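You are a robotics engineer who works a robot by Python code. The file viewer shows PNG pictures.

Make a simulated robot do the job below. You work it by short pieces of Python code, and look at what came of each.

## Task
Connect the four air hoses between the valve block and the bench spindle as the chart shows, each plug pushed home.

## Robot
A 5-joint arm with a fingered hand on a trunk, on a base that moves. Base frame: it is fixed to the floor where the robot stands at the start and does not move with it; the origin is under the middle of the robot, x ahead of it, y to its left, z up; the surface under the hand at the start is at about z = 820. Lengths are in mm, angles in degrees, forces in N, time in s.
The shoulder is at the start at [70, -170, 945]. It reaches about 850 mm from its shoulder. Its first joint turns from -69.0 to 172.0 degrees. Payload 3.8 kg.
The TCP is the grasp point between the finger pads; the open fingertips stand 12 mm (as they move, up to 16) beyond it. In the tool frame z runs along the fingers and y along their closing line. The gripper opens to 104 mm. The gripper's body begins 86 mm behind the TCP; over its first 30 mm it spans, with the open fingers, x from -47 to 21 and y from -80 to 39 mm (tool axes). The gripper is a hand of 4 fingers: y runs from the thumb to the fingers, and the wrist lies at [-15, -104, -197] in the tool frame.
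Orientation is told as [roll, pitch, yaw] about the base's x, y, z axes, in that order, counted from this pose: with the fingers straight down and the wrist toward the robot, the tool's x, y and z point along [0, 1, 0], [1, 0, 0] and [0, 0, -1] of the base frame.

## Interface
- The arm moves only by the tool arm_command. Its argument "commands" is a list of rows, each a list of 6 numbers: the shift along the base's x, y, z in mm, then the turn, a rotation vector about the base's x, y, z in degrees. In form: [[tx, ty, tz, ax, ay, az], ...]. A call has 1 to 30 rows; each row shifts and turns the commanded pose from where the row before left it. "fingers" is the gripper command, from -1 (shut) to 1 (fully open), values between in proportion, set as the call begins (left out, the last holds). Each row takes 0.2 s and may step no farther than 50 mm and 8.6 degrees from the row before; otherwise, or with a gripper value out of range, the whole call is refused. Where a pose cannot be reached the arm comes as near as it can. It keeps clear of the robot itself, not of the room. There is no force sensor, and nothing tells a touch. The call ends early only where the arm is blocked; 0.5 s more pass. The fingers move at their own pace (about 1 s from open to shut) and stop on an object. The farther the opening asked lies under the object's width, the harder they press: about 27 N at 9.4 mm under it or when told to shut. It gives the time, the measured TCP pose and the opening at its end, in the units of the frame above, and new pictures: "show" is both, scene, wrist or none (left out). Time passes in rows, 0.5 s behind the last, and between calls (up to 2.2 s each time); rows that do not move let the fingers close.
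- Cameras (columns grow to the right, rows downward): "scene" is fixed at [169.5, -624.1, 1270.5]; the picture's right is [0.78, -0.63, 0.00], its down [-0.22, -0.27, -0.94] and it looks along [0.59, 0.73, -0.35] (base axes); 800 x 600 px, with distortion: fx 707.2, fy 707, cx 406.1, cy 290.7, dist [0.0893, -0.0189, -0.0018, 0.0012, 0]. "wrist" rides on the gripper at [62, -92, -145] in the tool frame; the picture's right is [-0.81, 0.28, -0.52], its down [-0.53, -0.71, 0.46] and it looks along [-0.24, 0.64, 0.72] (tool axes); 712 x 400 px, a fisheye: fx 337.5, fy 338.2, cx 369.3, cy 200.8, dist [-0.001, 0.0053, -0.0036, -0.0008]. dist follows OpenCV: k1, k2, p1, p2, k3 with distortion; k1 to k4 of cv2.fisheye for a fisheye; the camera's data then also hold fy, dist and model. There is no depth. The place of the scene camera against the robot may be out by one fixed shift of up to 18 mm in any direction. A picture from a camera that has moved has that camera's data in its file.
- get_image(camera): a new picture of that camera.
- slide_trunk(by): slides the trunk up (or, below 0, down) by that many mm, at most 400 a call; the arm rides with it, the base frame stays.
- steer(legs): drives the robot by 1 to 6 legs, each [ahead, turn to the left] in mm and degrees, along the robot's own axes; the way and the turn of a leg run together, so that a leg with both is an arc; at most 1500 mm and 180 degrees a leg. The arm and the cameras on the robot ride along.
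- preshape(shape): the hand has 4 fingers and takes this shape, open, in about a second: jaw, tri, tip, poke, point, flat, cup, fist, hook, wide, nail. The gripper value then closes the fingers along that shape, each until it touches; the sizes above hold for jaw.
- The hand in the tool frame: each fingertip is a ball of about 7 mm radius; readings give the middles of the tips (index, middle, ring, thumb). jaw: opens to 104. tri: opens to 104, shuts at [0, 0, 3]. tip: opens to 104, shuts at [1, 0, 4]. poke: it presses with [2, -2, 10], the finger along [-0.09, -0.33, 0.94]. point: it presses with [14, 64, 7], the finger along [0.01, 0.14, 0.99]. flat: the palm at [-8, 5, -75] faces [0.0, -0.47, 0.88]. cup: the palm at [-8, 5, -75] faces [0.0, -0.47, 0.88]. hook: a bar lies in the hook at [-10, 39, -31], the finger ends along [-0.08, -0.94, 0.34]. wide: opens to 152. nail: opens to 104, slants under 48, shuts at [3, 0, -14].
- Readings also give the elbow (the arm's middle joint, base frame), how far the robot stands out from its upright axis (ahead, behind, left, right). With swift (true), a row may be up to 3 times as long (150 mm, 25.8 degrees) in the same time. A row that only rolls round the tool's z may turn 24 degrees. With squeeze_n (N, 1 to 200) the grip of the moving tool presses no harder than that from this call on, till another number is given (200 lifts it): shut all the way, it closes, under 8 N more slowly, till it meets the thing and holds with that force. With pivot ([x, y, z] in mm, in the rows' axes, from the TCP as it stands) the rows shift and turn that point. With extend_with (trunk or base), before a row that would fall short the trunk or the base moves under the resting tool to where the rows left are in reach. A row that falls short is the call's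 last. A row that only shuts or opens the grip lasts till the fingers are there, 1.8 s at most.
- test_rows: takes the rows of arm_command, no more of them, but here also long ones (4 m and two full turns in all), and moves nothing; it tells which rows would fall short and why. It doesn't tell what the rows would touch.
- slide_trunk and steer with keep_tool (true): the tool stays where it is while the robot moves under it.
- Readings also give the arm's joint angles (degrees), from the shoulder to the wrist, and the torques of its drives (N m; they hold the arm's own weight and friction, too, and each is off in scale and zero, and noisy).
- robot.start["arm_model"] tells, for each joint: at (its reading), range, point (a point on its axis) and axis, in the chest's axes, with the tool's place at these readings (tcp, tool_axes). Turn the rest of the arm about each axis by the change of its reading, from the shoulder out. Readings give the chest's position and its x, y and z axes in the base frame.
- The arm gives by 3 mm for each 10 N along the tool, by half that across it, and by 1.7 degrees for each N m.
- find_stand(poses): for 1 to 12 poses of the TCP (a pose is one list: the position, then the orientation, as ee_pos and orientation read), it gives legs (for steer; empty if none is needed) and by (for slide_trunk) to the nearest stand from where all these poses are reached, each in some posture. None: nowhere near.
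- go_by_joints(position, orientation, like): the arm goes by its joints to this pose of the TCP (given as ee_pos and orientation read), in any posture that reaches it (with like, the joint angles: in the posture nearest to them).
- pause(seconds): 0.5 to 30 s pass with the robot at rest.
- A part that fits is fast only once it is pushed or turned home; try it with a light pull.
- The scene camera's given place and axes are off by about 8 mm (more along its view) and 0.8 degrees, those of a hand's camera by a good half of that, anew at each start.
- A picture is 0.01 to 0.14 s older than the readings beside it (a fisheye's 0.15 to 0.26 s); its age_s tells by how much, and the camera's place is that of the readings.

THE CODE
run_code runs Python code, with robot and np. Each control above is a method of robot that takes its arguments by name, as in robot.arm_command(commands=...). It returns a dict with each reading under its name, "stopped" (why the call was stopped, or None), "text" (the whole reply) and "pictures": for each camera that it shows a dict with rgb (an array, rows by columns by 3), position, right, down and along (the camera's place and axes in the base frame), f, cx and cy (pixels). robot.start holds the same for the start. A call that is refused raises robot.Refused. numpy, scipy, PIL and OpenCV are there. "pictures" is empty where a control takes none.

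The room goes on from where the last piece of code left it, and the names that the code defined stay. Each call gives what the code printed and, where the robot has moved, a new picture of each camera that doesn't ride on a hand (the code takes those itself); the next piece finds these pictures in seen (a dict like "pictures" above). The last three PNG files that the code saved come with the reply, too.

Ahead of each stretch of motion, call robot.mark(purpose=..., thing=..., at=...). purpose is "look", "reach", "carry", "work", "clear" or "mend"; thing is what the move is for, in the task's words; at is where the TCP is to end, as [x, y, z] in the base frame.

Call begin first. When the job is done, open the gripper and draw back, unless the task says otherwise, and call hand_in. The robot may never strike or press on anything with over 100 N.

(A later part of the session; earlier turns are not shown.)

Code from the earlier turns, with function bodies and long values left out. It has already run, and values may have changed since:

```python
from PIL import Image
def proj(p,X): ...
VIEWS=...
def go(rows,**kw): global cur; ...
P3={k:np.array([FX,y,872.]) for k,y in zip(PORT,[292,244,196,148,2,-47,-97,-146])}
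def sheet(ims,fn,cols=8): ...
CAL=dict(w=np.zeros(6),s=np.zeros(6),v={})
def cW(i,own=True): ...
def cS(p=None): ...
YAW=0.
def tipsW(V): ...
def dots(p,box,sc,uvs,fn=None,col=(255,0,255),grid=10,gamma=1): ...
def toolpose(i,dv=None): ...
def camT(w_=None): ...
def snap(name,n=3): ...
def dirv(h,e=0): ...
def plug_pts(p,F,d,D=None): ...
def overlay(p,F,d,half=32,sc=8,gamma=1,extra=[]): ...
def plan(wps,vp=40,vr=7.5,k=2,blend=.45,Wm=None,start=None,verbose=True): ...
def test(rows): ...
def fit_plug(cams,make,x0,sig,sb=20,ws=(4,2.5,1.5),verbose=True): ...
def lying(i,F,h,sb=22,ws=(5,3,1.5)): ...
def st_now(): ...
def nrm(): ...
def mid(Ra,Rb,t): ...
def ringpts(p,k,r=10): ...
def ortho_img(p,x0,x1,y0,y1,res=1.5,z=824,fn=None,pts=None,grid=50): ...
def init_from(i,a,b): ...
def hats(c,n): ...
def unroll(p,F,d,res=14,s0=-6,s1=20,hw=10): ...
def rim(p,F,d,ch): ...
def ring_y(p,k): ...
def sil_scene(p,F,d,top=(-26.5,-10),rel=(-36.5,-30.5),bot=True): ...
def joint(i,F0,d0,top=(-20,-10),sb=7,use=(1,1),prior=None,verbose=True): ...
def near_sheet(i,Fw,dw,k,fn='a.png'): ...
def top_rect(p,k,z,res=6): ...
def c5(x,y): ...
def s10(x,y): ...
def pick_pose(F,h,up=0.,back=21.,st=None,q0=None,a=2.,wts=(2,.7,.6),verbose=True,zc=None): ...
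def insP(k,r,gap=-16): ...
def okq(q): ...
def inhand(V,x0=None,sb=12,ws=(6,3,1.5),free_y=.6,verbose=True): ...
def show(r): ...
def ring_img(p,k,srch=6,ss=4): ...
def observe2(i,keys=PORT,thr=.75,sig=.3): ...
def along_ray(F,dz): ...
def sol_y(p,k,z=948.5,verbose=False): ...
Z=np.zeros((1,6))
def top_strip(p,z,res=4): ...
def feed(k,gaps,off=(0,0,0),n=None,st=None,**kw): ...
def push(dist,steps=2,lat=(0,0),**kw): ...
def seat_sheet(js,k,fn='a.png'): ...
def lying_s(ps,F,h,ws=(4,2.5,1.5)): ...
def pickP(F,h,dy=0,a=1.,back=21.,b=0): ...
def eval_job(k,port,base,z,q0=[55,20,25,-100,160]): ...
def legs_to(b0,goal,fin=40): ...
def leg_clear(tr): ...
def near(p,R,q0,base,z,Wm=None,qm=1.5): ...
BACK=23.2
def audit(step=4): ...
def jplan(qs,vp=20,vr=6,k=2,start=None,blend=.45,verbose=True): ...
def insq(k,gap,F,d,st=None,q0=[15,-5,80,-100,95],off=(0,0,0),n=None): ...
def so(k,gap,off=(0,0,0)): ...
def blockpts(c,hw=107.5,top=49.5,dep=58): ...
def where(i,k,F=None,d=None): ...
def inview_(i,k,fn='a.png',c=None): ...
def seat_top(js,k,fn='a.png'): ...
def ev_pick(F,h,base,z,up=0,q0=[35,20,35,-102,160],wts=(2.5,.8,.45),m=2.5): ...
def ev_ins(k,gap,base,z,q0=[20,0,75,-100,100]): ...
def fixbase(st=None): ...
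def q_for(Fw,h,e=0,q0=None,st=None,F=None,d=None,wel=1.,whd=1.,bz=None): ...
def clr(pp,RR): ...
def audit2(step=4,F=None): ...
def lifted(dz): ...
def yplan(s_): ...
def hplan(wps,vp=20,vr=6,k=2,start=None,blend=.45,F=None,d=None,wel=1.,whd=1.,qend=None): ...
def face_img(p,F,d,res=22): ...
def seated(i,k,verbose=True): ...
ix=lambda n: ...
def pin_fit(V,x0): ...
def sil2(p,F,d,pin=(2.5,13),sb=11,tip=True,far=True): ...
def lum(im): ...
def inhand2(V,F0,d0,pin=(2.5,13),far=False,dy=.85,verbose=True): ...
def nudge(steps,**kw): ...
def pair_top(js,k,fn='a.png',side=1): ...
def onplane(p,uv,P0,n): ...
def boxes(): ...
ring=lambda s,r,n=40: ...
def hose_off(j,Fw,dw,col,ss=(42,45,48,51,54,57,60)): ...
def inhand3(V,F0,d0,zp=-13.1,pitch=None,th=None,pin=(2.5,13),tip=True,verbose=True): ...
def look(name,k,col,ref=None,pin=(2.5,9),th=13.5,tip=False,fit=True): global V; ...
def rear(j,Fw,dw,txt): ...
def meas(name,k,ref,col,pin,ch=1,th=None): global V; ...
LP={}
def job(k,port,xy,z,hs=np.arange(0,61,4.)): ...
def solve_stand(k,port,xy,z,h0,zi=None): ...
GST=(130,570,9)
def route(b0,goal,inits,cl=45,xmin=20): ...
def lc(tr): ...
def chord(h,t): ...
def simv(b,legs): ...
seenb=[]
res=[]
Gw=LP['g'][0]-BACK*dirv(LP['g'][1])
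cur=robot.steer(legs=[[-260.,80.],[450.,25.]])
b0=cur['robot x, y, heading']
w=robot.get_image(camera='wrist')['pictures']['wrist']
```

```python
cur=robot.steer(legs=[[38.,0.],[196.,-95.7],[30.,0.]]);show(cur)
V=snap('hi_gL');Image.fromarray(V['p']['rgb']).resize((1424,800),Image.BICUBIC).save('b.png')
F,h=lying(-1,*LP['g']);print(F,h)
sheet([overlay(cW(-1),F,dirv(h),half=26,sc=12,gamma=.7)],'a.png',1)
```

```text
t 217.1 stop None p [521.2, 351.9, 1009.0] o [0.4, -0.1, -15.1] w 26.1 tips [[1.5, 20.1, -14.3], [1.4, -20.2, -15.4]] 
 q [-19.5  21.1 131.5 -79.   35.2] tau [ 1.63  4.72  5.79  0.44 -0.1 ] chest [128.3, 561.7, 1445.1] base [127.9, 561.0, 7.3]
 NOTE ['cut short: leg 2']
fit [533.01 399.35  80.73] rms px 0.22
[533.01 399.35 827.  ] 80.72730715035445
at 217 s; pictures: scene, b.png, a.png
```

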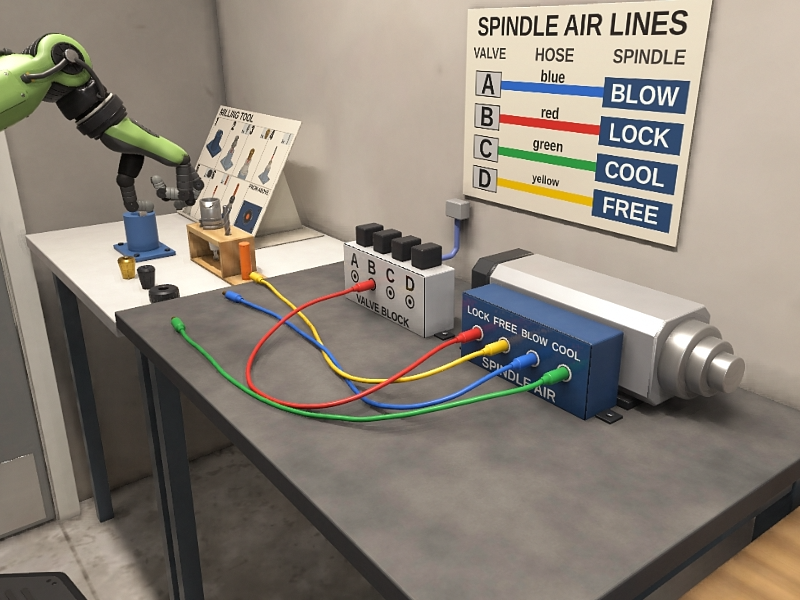

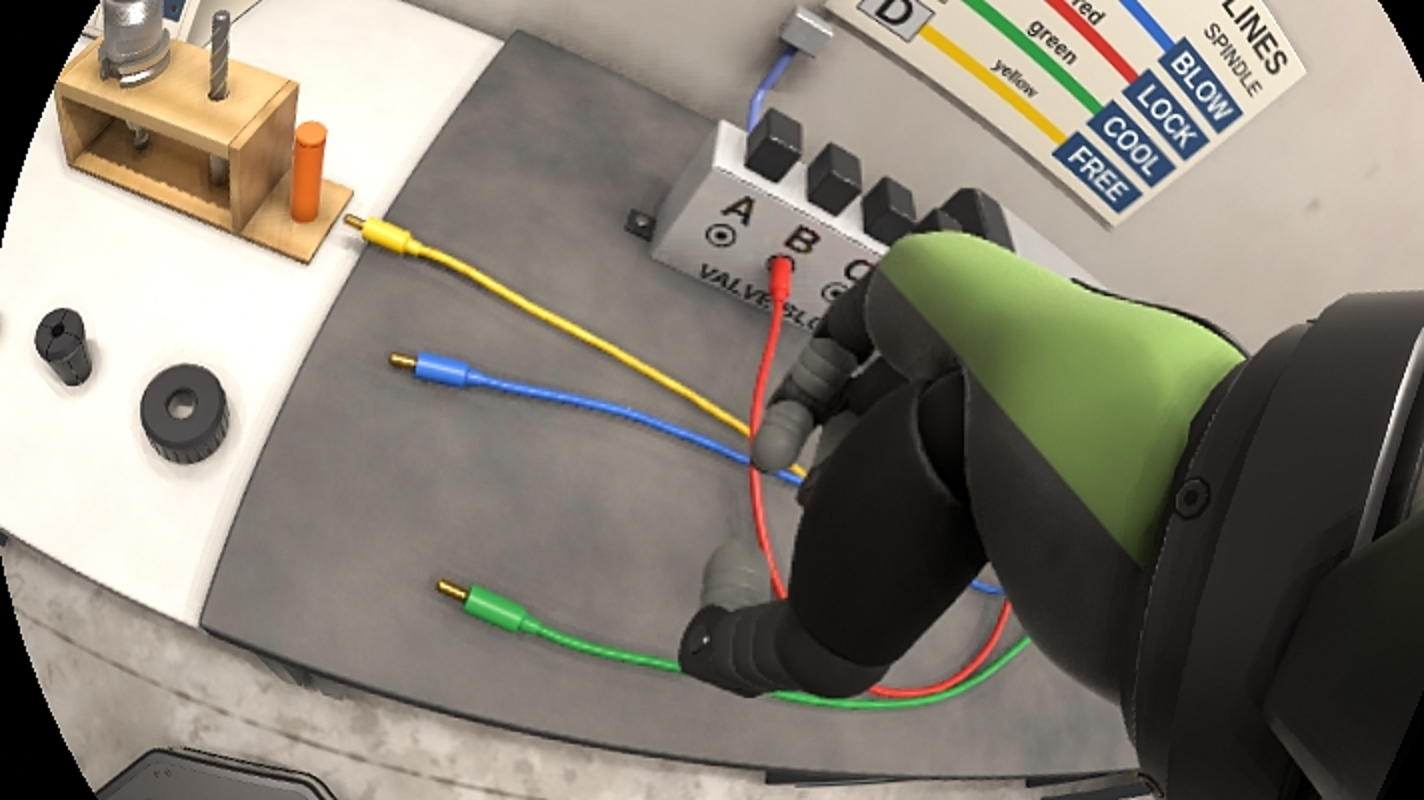

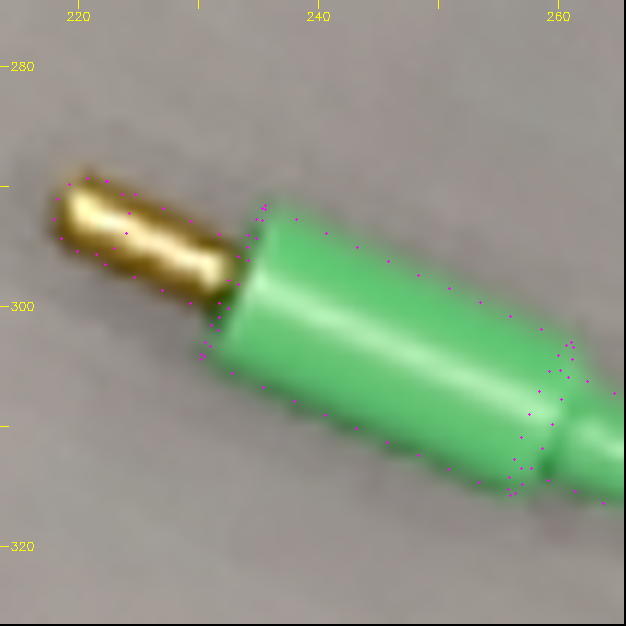

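```python
LP['g']=(F,h)
bb,zz=fixbase(st_now());print(bb,zz)
for z in (1260,1280,1300,1320):
    a=ev_pick(F,h,bb,z,q0=[-20,20,120,-70,35]);c=ev_ins('C',40,bb,z,q0=[25,25,65,-100,100]);c2=ev_ins('C',-22,bb,z,q0=c[2])
    print(z,'pick %.1f'%a[0],a[1].round(1),a[2].round(),'ins %.1f/%.1f roll %.0f/%.0f'%(c[0],c2[0],c[1],c2[1]),c[2].round(),c2[2].round())
ims=[]
for k in 'by':
    F0,h0=LP[k]
    x=fit_plug([(cW(-1),1),(cS(V['s']),1)],lambda y:(np.array(y[:3]),dirv(y[3],y[4])),[*F0,h0,0],np.array([15,15,10,15,10.]),22,(6,4,2.5,1.5));print(k,x)
    ims+=[overlay(cW(-1),x[:3],dirv(x[3],x[4]),half=26,sc=9,gamma=.7),overlay(cS(V['s']),x[:3],dirv(x[3],x[4]),half=26,sc=9,gamma=.7)]
sheet(ims,'a.png',4)
```

```text
(np.float64(128.19802124677807), np.float64(562.333588605499), np.float64(6.9324274131068115)) 1446.6500688699161
1260 pick 0.6 [-0.  -0.4  1. ] [-18.  16. 129. -77.  27.] ins 0.0/0.0 roll 16/22 [  35.   26.   69. -105.   85.] [ 53.  24.  37. -91.  81.]
1280 pick 0.2 [-0.  -0.1  0.3] [-19.  16. 126. -72.  26.] ins 0.0/0.0 roll 16/23 [  34.   26.   66. -102.   86.] [ 54.  24.  31. -86.  81.]
1300 pick 0.2 [ 0.   0.1 -0.3] [-19.  15. 122. -68.  26.] ins 0.0/0.0 roll 16/25 [ 34.  25.  63. -98.  86.] [ 58.  24.  19. -78.  80.]
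1320 pick 0.5 [ 0.   0.4 -0.8] [-20.  14. 118. -63.  25.] ins 0.0/2.0 roll 17/24 [ 33.  25.  59. -94.  87.] [ 56.  23.  18. -73.  81.]
fit [651.17 459.03 825.98  88.12 -15.08] rms px 0.625
b [651.17 459.03 825.98  88.12 -15.08]
fit [731.44 524.22 826.43  81.75  -5.81] rms px 0.655
y [731.44 524.22 826.43  81.75  -5.81]
at 217 s; pictures: a.png
```

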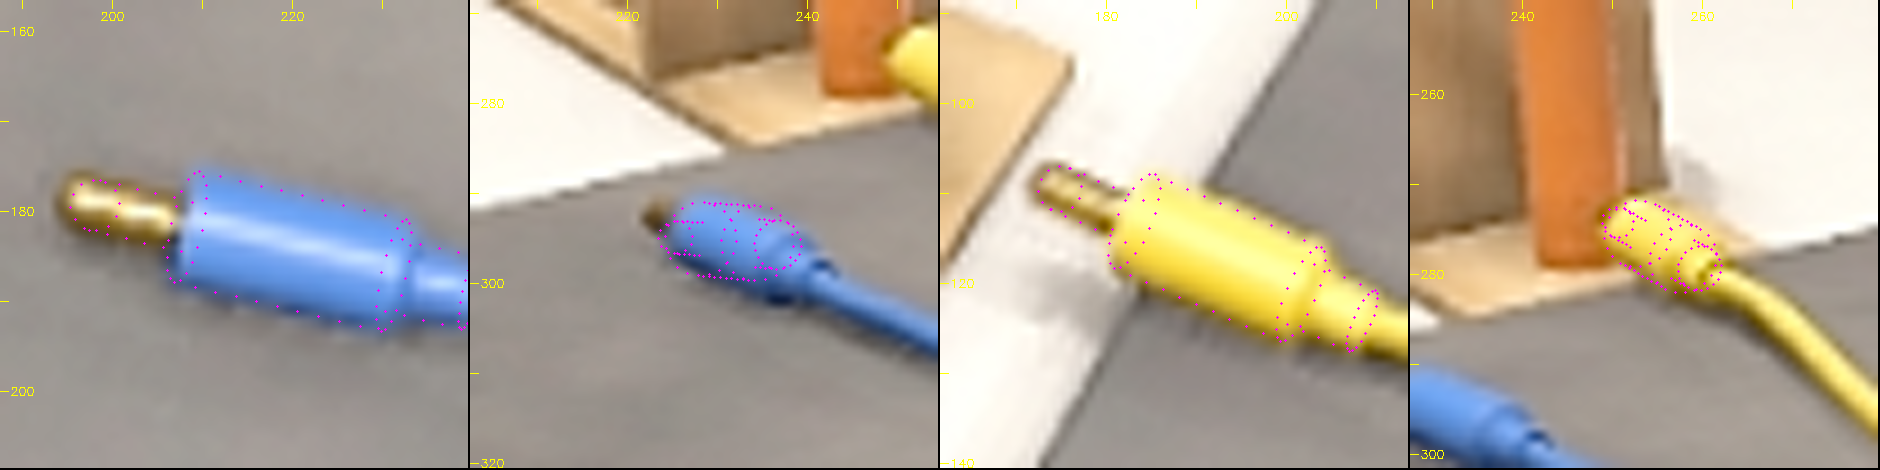

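```python
for k in 'by':
    LP[k]=lying(-1,*LP[k]);print(k,LP[k])
cur=robot.slide_trunk(by=-166.);show(cur)
V=snap('hov_gL');F,h=lying(-1,*LP['g']);print(F,h);LP['g']=(F,h)
tp,tR=toolpose(-1);print('in tool',tR.T@(F-tp),tR.T@dirv(h))
sheet([overlay(cW(-1),F,dirv(h),half=50,sc=8,gamma=.7)],'a.png',1)
```

```text
fit [650.34 460.11  97.62] rms px 0.45
b (array([650.34, 460.11, 827.  ]), np.float64(97.62342983652744))
fit [730.9  524.41  85.7 ] rms px 0.465
y (array([730.9 , 524.41, 827.  ]), np.float64(85.70253433659852))
t 219.5 stop None p [522.9, 352.2, 843.2] o [0.4, -0.1, -15.0] w 26.1 tips [[1.5, 20.1, -14.3], [1.4, -20.2, -15.4]] 
 q [-19.4  21.1 131.4 -78.9  35.2] tau [ 1.08  4.51  5.61  0.47 -0.16] chest [129.4, 562.2, 1281.4] base [127.9, 561.0, 7.3]
fit [535.28 399.04  80.82] rms px 0.33
[535.28 399.04 827.  ] 80.81913072157225
in tool [48.52 -0.29 16.16] [ 0.99 -0.1   0.01]
at 220 s; pictures: scene, a.png
```

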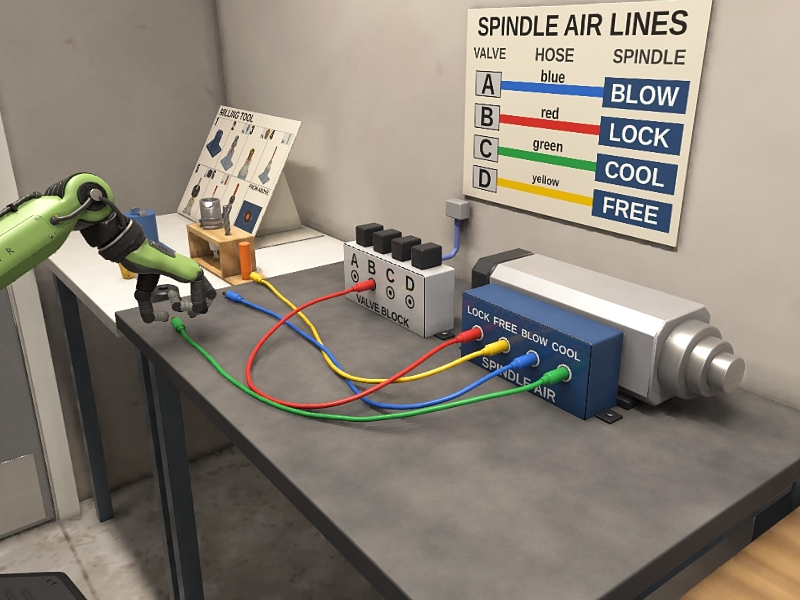

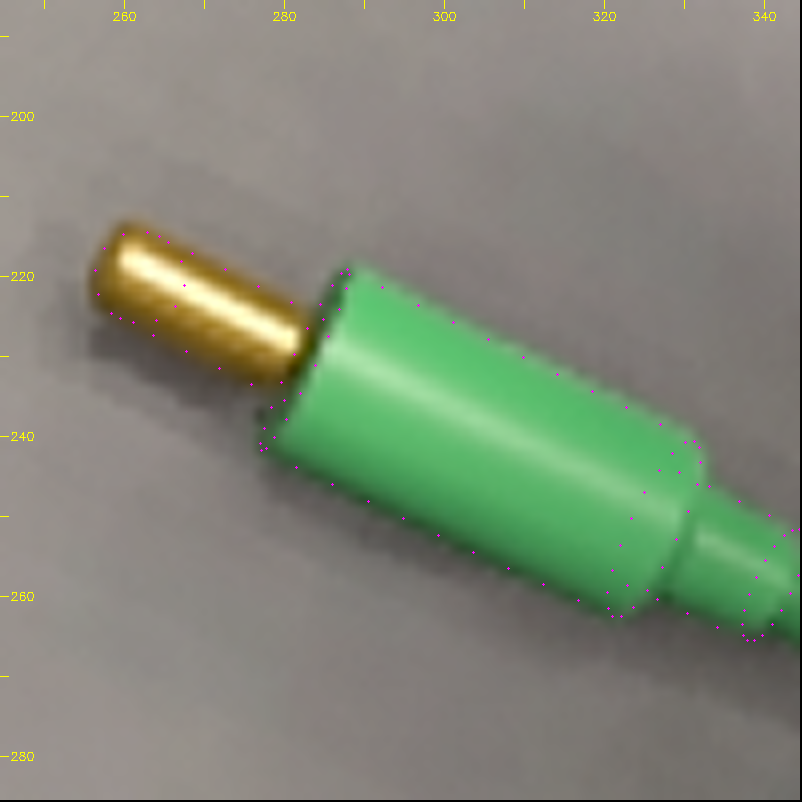

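```python
st=st_now()
P1=pick_pose(F,h,15,back=BACK,a=1,q0=st[2],wts=(2.5,.8,.45),st=st);P2=pick_pose(F,h,-.3,back=BACK,a=1,q0=st[2],wts=(2.5,.8,.45),st=st)
rows=plan([P1,P2],vp=9,k=1,start=st);audit2(6);test(rows)
assert np.abs(pick_pose.err).max()<3
robot.mark(purpose='reach',thing='green hose, valve-end plug',at=P2[0].round().tolist())
go(np.vstack([rows,Z]))
V=snap('at_gL');F2,h2=lying(-1,F,h);tp,tR=toolpose(-1);print('in tool',tR.T@(F2-tp),tR.T@dirv(h2),'tips',tipsW(V))
sheet([overlay(cW(-1),F2,dirv(h2),half=55,sc=8,gamma=.7)],'a.png',1)
```

```text
pick pose [532.72 373.96 829.18] pos err 0.0 rot err (roll,tilt,yaw) [-0.02 -0.39  0.83] q [-17.88  16.02 128.04 -75.33  26.88]
pick pose [532.75 374.02 813.87] pos err 0.0 rot err (roll,tilt,yaw) [-0.01 -0.16  0.35] q [-18.56  15.55 125.38 -71.82  26.37]
rows 6 max err [0.   0.14] end err [0.   0.01] q end [-18.37  15.5  125.51 -72.14  26.3 ] qmin [-19.4   15.5  125.51 -78.9   26.3 ] qmax [-17.89  21.1  131.4  -72.14  35.2 ]
[523. 352. 843.] pin [531. 392. 856.] head 78 el -0 roll 0 [-19.  21. 131. -79.  35.] low 849 (224, 'valve', 4)
[528. 363. 836.] pin [534. 404. 849.] head 80 el 0 roll 0 [-19.  18. 130. -77.  31.] low 842 (220, 'valve', 4)
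[532. 373. 828.] pin [537. 414. 841.] head 83 el 0 roll -0 [-18.  16. 128. -75.  27.] low 834 (216, 'valve', 4)
[533. 374. 820.] pin [537. 415. 834.] head 83 el 0 roll -0 [-18.  16. 127. -74.  27.] low 826 (216, 'valve', 4)
[533. 374. 816.] pin [537. 415. 830.] head 83 el 0 roll -0 [-18.  16. 126. -73.  26.] low 822 (216, 'valve', 4)
[533. 374. 814.] pin [537. 415. 827.] head 83 el 0 roll -0 [-18.  16. 126. -72.  26.] low 820 (216, 'valve', 4)
every row is in reach
fingertips at the last pose, as now bent (base frame): [[552.0, 372.0, 828.0], [526.0, 365.0, 861.0], [521.0, 349.0, 870.0], [512.0, 379.0, 829.0]]
t 221.2 stop None p [533.1, 374.6, 812.7] o [0.9, 0.1, -9.7] w 26.1 tips [[1.5, 20.1, -14.3], [1.4, -20.2, -15.4]] 
 q [-18.4  15.6 125.3 -71.9  26.5] tau [ 1.19  4.55  6.24  0.54 -0.09] chest [129.7, 562.3, 1281.5] base [127.9, 561.0, 7.3]
 NOTE ["joints allow a turn about the tool's z of: [0.0, 0.0]"]
fit [534.79 399.68  81.54] rms px 0.38
in tool [ 25.61  -2.21 -13.56] [ 1.   -0.02  0.02] tips [[552.71 372.14 827.36]
 [526.81 365.93 859.82]
 [522.04 350.47 868.78]
 [512.97 378.83 828.49]]
at 221 s; pictures: scene, a.png
```

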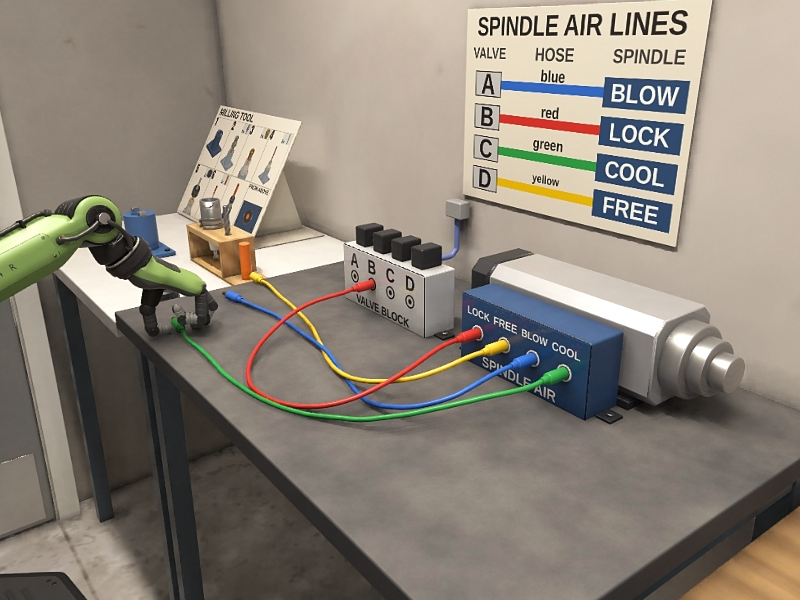

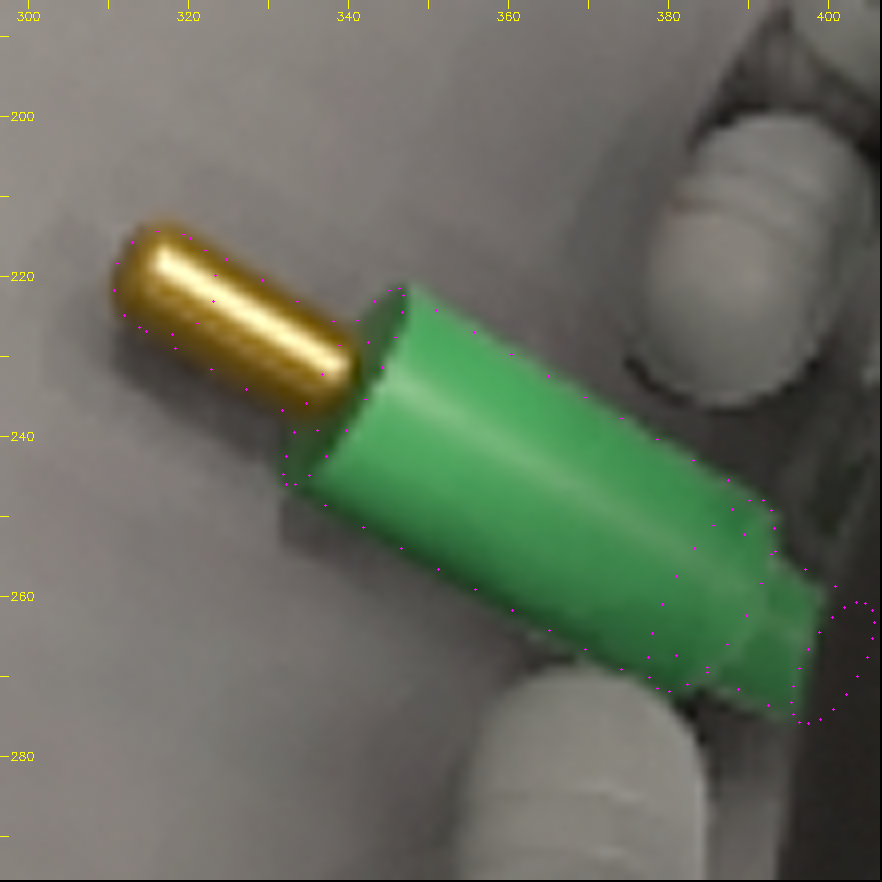

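```python
go([[0]*6]*2,fingers=-1,squeeze_n=5)
V=snap('grip_gL');FT,dT,pq=inhand3(V,tR.T@(F2-tp),tR.T@dirv(h2),th=13,pin=(2.5,13));print(FT,dT)
sheet([overlay(pq,FT,dT,half=55,sc=8,gamma=.7),face_img(pq,FT,dT)],'a.png',2)
ortho_img(cS(V['s']),440,900,-220,580,res=1.6,fn='b.png');
```

```text
t 222.9 stop None p [532.7, 374.3, 812.8] o [0.9, 0.1, -9.7] w 9.8 tips [[4.1, 11.1, -13.1], [3.4, -14.6, -14.4]] 
 q [-18.5  15.6 125.4 -71.9  26.6] tau [ 1.81  3.88  6.27  0.36 -0.12] chest [129.5, 562.2, 1281.5] base [127.9, 561.0, 7.3]
 NOTE ["joints allow a turn about the tool's z of: [0.0, 0.0]"]
grip_gL [ 26.22  -1.   -12.83  -1.96   0.68  -0.     0.34] th 13.0 pinch [  3.5   -0.22 -13.1 ]
[ 26.22  -1.   -12.83] [ 1.   -0.03  0.01]
at 223 s; pictures: scene, a.png, b.png
```

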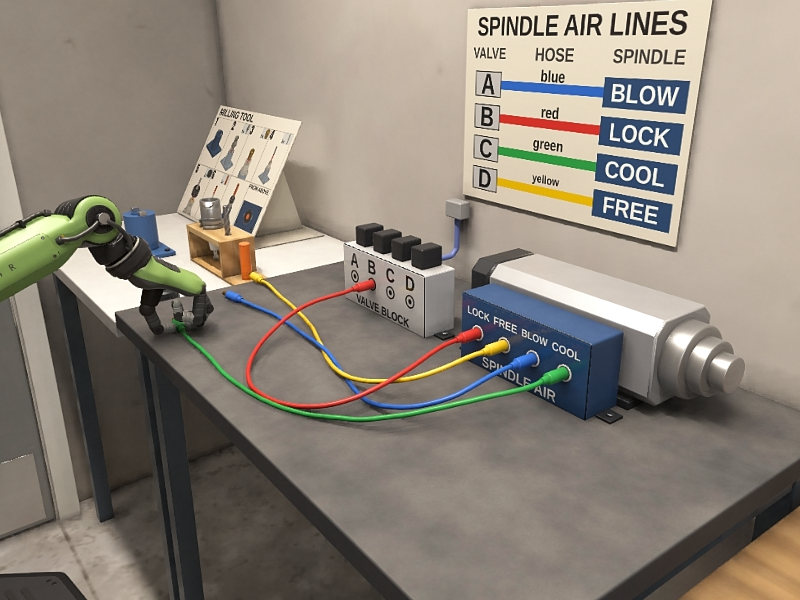

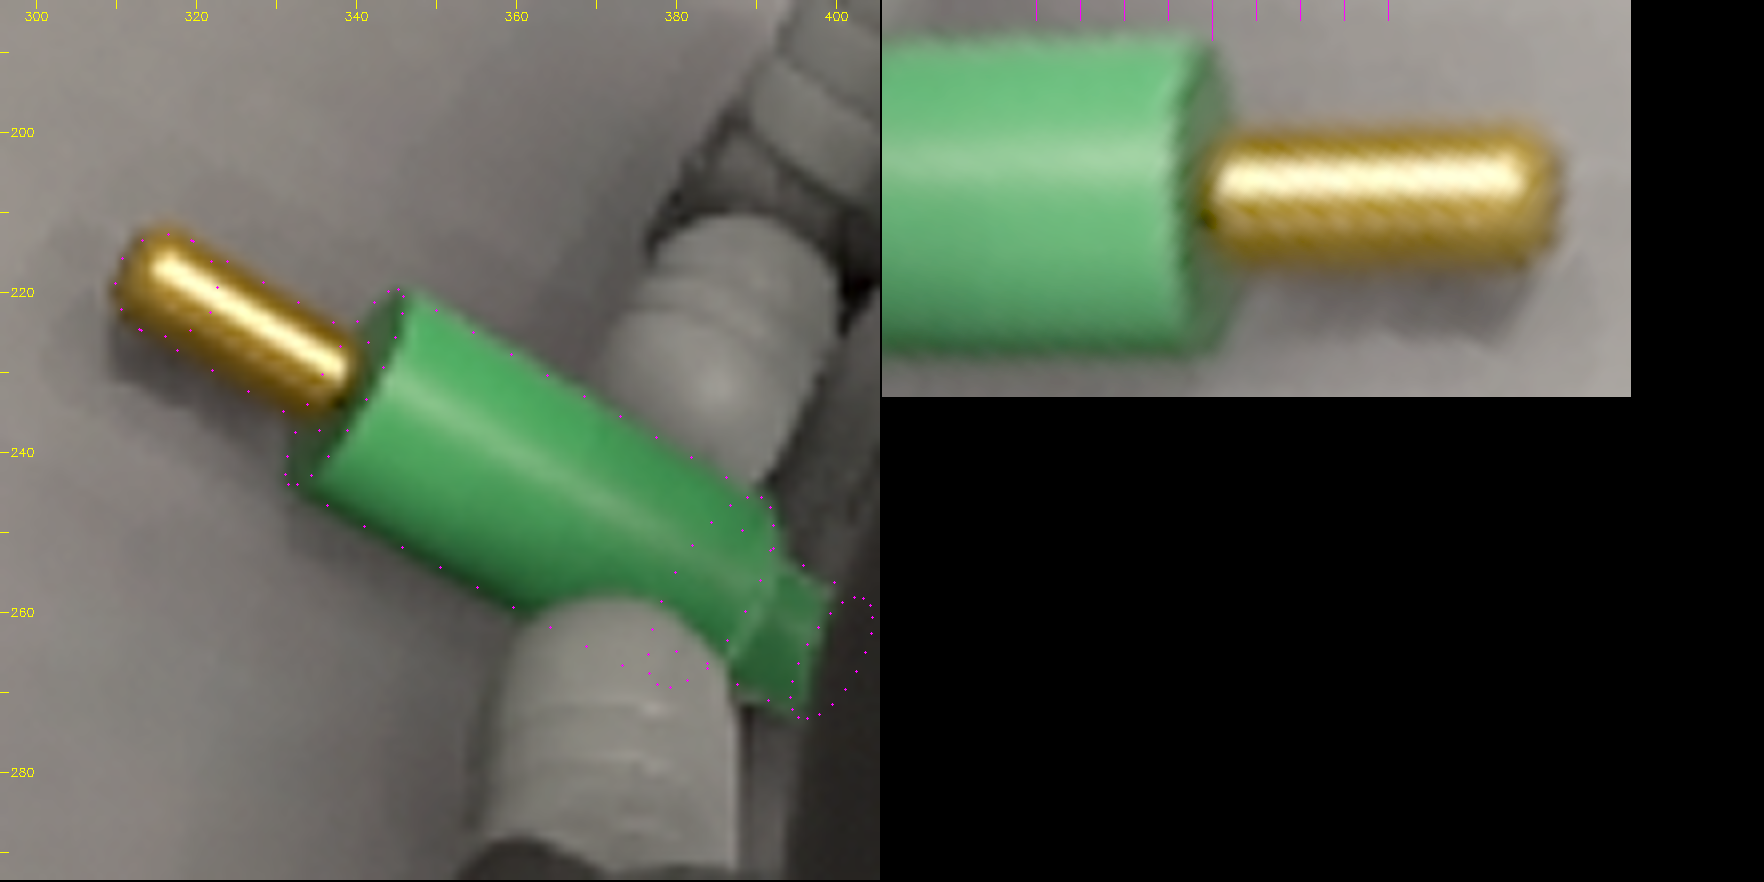

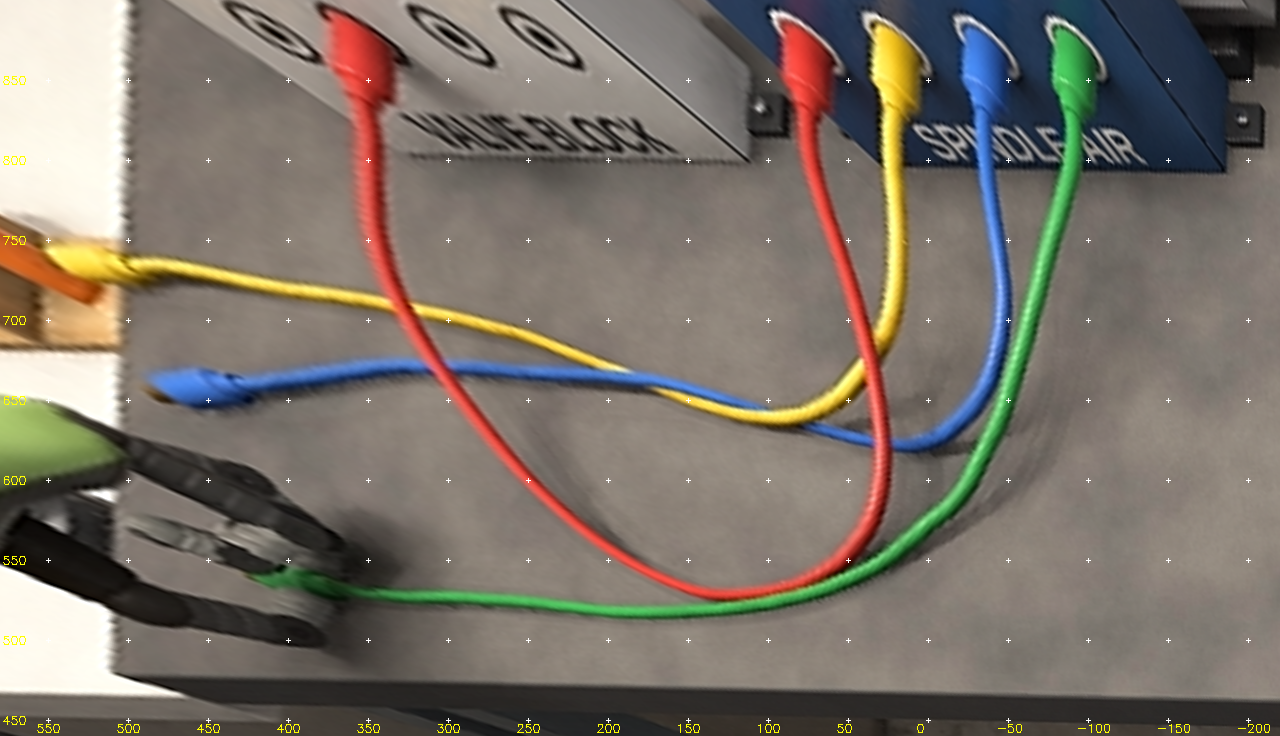

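```python
st=st_now();F0w=st[0]+st[1]@FT
qe=insq('C',26,FT,dT,q0=[34,26,66,-102,86])
rows=hplan([(F0w+[3,-3,45],79,3),(np.array([600,372,915.]),62,6),(np.array([690,285,922.]),30,4),(np.array([738,212,900.]),4,2),(so('C',26),YAW,0)],start=st,wel=.3,whd=.4,qend=qe,vp=20);audit2(5);test(rows)
```

```text
insq C 26 [ 36.51  25.24  61.92 -99.28  84.93] err 0.0
rows 20 max err [0.   0.   0.01] end [0. 0. 0.] jump 3.7
[532. 374. 813.] pin [538. 416. 827.] head 82 el 0 roll -0 [-19.  16. 125. -72.  27.] low 819 (216, 'valve', 4)
[533. 373. 827.] pin [540. 415. 841.] head 81 el 1 roll -1 [-19.  17. 128. -73.  29.] low 832 (216, 'valve', 4)
[534. 372. 844.] pin [542. 413. 858.] head 80 el 2 roll -3 [-19.  18. 131. -74.  32.] low 848 (216, 'valve', 4)
[549. 366. 868.] pin [559. 406. 884.] head 75 el 4 roll -3 [-15.  20. 133. -80.  37.] low 872 (202, 'valve', 4)
[557. 362. 875.] pin [570. 401. 891.] head 72 el 4 roll -2 [-13.  20. 132. -84.  40.] low 879 (194, 'valve', 4)
[572. 356. 886.] pin [588. 394. 903.] head 67 el 5 roll -1 [ -9.  20. 131. -89.  43.] low 891 (179, 'valve', 4)
[610. 328. 901.] pin [636. 360. 919.] head 53 el 5 roll 3 [  2.  22. 124. -99.  52.] low 905 (146, 'valve', 4)
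[627. 311. 903.] pin [657. 339. 920.] head 46 el 5 roll 5 [   7.   23.  119. -102.   57.] low 906 (132, 'valve', 4)
[650. 290. 905.] pin [683. 313. 922.] head 37 el 4 roll 7 [  12.   24.  112. -105.   62.] low 906 (115, 'valve', 4)
[687. 246. 898.] pin [727. 257. 913.] head 18 el 3 roll 11 [  22.   26.   95. -107.   74.] low 895 (90, 'valve', 4)
[696. 235. 894.] pin [737. 241. 909.] head 13 el 3 roll 12 [  24.   26.   90. -107.   77.] low 891 (86, 'valve', 4)
[706. 221. 889.] pin [748. 224. 903.] head 8 el 2 roll 13 [  28.   27.   83. -107.   80.] low 885 (80, 'valve', 7)
[723. 210. 873.] pin [765. 207. 887.] head 2 el 1 roll 15 [  32.   26.   72. -103.   84.] low 867 (61, 'valve', 7)
[728. 208. 867.] pin [770. 205. 880.] head 1 el 1 roll 16 [  34.   26.   68. -102.   84.] low 861 (56, 'valve', 7)
[733. 207. 860.] pin [775. 202. 873.] head -1 el 0 roll 16 [  35.   25.   64. -100.   85.] low 854 (51, 'valve', 7)
[736. 206. 857.] pin [778. 201. 869.] head -1 el 0 roll 17 [ 37.  25.  62. -99.  85.] low 850 (48, 'valve', 7)
every row is in reach
fingertips at the last pose, as now bent (base frame): [[739.0, 191.0, 867.0], [726.0, 193.0, 910.0], [710.0, 195.0, 919.0], [739.0, 214.0, 876.0]]
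at 223 s; pictures: scene
```

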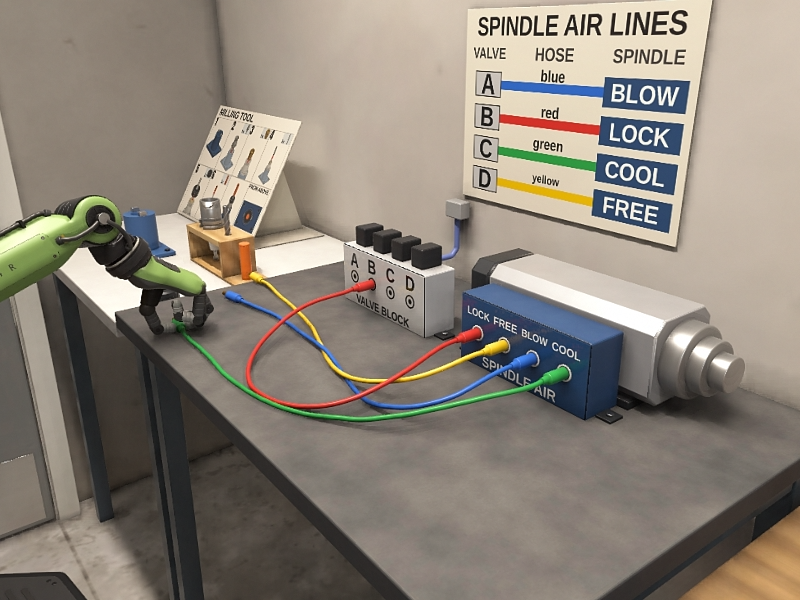

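```python
robot.mark(purpose='carry',thing='green hose plug to valve port C',at=plan.last['dense'][-1][0].round().tolist())
go(np.vstack([rows,Z]),fingers=-1,squeeze_n=20)
V=snap('C26');print('as held:',end=' ');where(-1,'C');pq=dict(camT(),rgb=V['p']['rgb'])
sheet([dots(cW(-1),(200,130,460,380),4,[plug_pts(pq,FT,dT),ringpts(cW(-1),'C',4),ringpts(cW(-1),'D',4),plug_pts(cW(-1),P3['B'],nrm())],gamma=.7,grid=50)],'a.png',1)
Image.fromarray(V['p']['rgb']).resize((1424,800),Image.BICUBIC).save('b.png')
```

```text
t 227.5 stop None p [736.4, 205.3, 856.3] o [0.0, 16.9, -92.9] w 7.6 tips [[3.8, 9.9, -13.6], [2.3, -12.8, -16.2]] 
 q [ 36.5  25.2  61.7 -99.   84.6] tau [13.14  7.5   5.57 -0.03 -0.16] chest [129.4, 562.1, 1281.5] base [127.9, 561.0, 7.3]
 NOTE ["joints allow a turn about the tool's z of: [0.0, 0.0]"]
as held: face rel. port [-40.76  -0.02  -0.4 ] pin [-24.76   0.08  -0.42] head 0.4 el -0.1
at 228 s; pictures: scene, a.png, b.png
```

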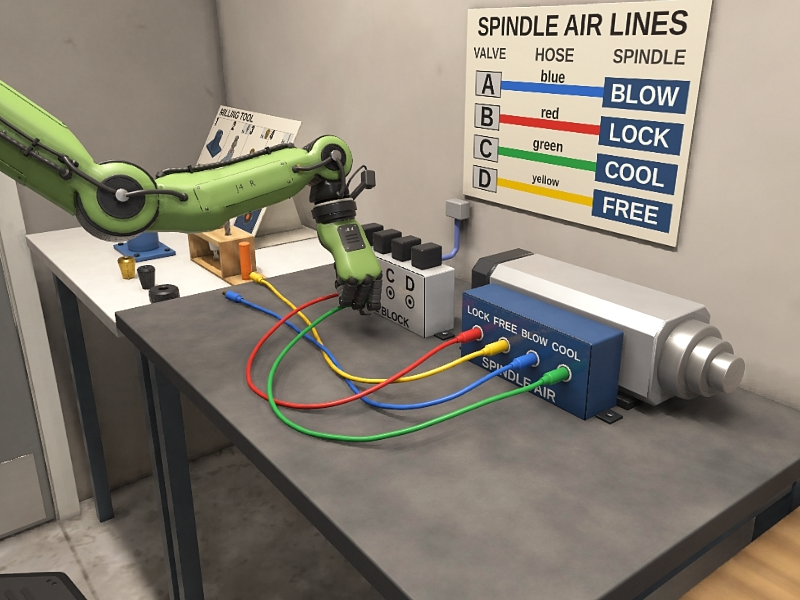

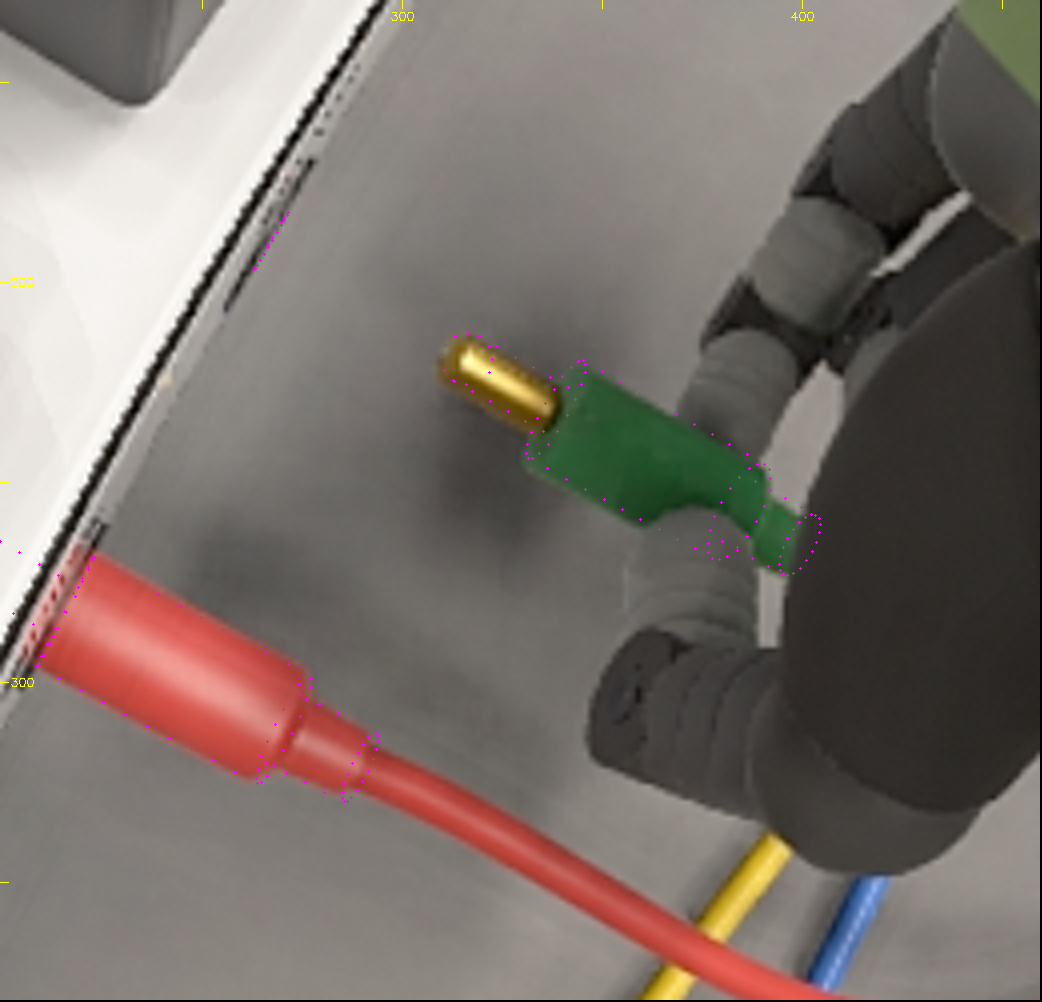

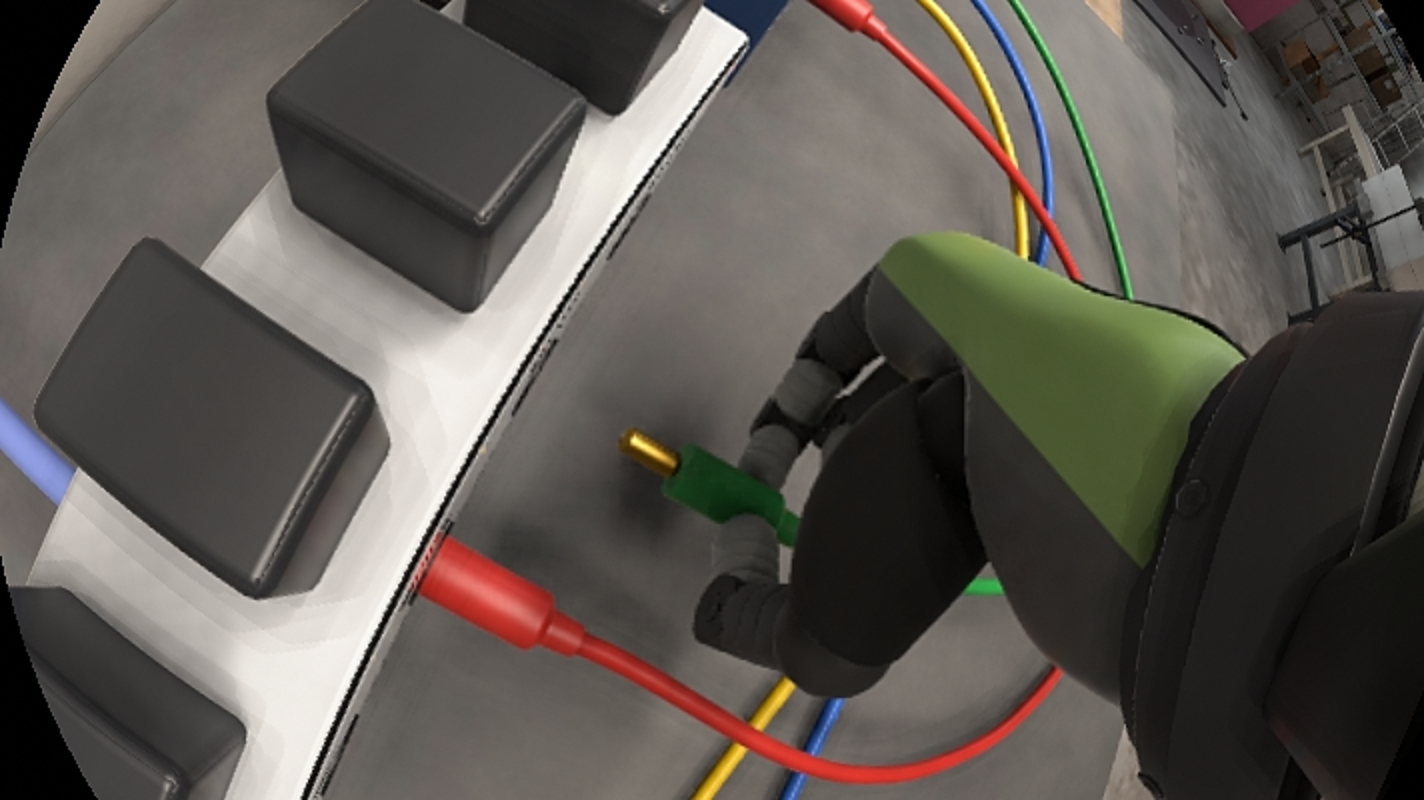

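```python
F_,d_=meas('C26b','C','B','g',(2.5,13),ch=1)
for th in (11,13,15):
    Fq,dq,pq=inhand3(V,F_,d_,th=th,pin=(2.5,13),tip=False);where(-1,'C',Fq,dq)
tp,tR=toolpose(-1);print(hose_off(len(VIEWS)-1,tp+tR@F_,tR@d_,'g',ss=(45,50,55,60,65,70,75))[0].round(1))
print(tp-np.array(cur['ee_pos']),CAL['v'].get(len(VIEWS)-1))
```

```text
ref [ 0.9  -0.1   0.11]
C26b [ 26.96   0.07 -10.21   1.6    3.33  -0.01   0.13  -1.59] th 8.4 pinch [0.   0.85 3.3 ] sd [0.57 0.67 0.99 1.63 2.36] rms 0.39
th: outline 8.4 rim 63.7
C26b [ 26.96  -7.29 -20.87 -14.35 -17.79  -0.3   -0.63] th 35.7 pinch [  3.5   -1.29 -13.1 ]
face rel. port [-39.91   3.64   9.12] pin [-25.09   5.39  14.9 ] head 6.3 el 20.7
TIP against ref [-26.     5.49  14.9 ]
C26b [ 26.96  -1.5  -12.35  -0.55   1.83   0.01  -0.05] th 11.0 pinch [  3.5   -1.28 -13.1 ]
face rel. port [-40.     0.58  -0.71] pin [-24.     0.4   -1.15] head -0.6 el -1.6
C26b [ 26.96  -1.95 -13.    -1.68   0.24   0.01  -0.1 ] th 13.0 pinch [  3.5   -1.27 -13.1 ]
face rel. port [-39.99   0.82   0.04] pin [-23.99   0.81   0.11] head -0.0 el 0.3
C26b [ 26.96  -2.4  -13.66  -2.78  -1.36   0.    -0.13] th 15.0 pinch [  3.5   -1.27 -13.1 ]
face rel. port [-39.98   1.06   0.8 ] pin [-24.     1.22   1.39] head 0.6 el 2.1
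[4.8 7.  7.9 8.5 8.5 nan nan]
[0.54 0.36 0.08] None
at 228 s; pictures: a.png
```

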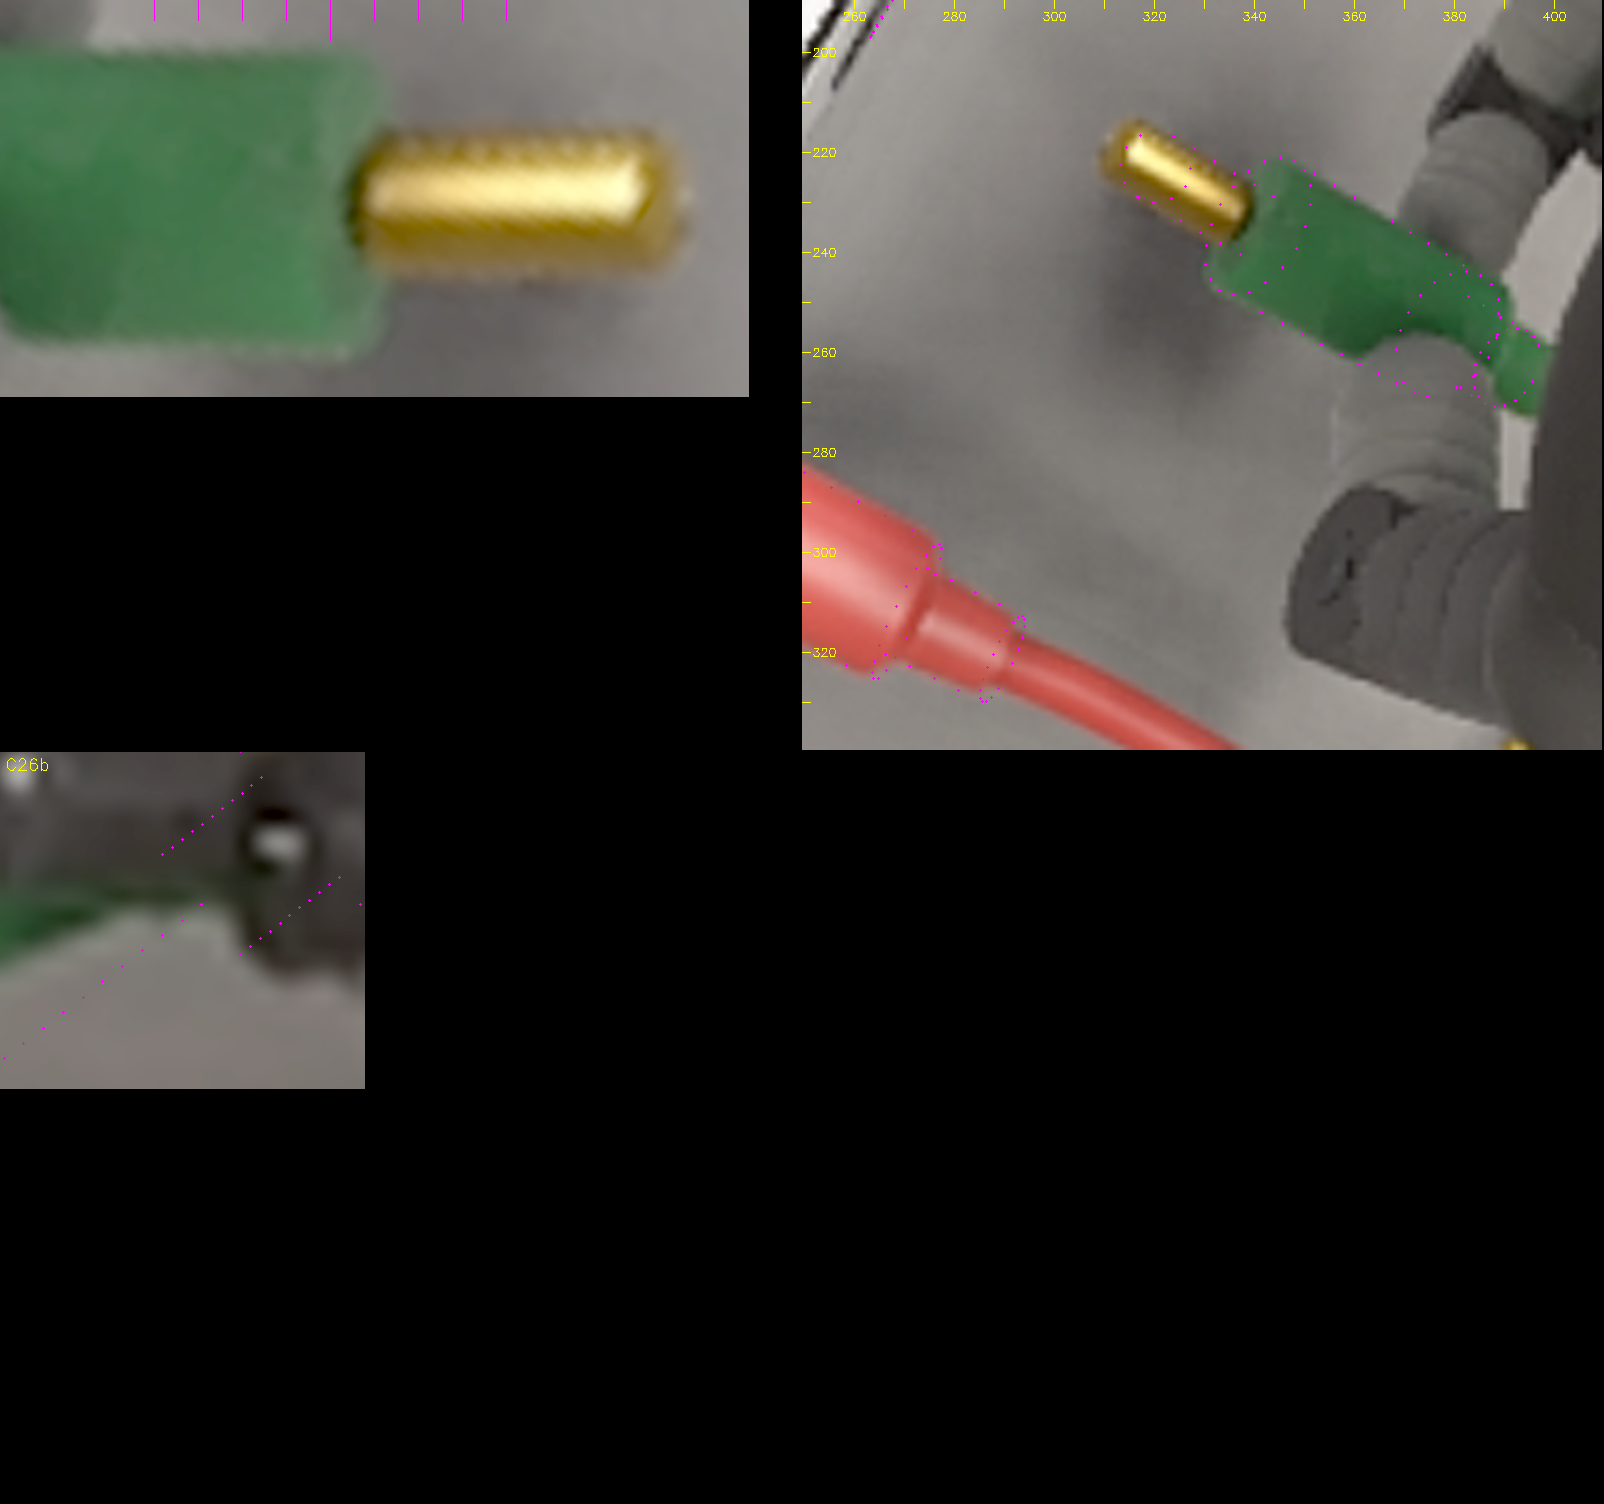

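```python
Fq,dq,pq=inhand3(V,FT,dT,th=12.7,pin=(2.5,13),tip=False);where(-1,'C',Fq,dq)
def enh(im,lo,hi): g=im[...,1].astype(float);return np.repeat(np.clip((g-lo)/(hi-lo)*255,0,255).astype(np.uint8)[...,None],3,2)
a=face_img(pq,Fq,dq);Vg=VIEWS[ix('grip_gL')];pg=dict(camT(),rgb=Vg['p']['rgb']);b=face_img(pg,FT,dT)
tp,tR=toolpose(-1);Fw,dw=tp+tR@Fq,tR@dq;ps=cS(V['s']);u=proj(ps,Fw-45*dw).round()
c=dots(ps,(u[0]-30,u[1]-22,u[0]+30,u[1]+22),12,[plug_pts(ps,Fw,dw),proj(ps,[Fw-s_*dw for s_ in range(38,90,3)]),proj(ps,[P3['B']-s_*nrm() for s_ in range(38,90,3)])],gamma=.7)
sheet([enh(a,110,165),b,a,c],'a.png',2)
print(hose_off(len(VIEWS)-1,Fw,dw,'g',ss=(45,48,51,54,57,60,65,70))[0].round(1),hose_off(len(VIEWS)-1,P3['B'],nrm(),'r',ss=(51,54,57,60,65,70,80))[0].round(1),hose_off(len(VIEWS)-1,P3['COOL'],nrm(),'g',ss=(45,48,51,54,57,60,65,70))[0].round(1))
```

```text
C26b [ 26.22  -1.81 -12.8   -1.48   0.75   0.02  -0.09] th 12.7 pinch [  3.5   -1.23 -13.1 ]
face rel. port [-40.73   0.77  -0.19] pin [-24.73   0.75  -0.27] head -0.1 el -0.3
[-3.2 -3.4 -3.2 -3.5 -4.  -4.8 -5.8 -6.1] [ nan  nan  nan  nan -2.6 -2.5 -2.6] [ 0.9  0.5 -0.1  0.   0.4 -0.6  0.5  1. ]
at 228 s; pictures: a.png
```

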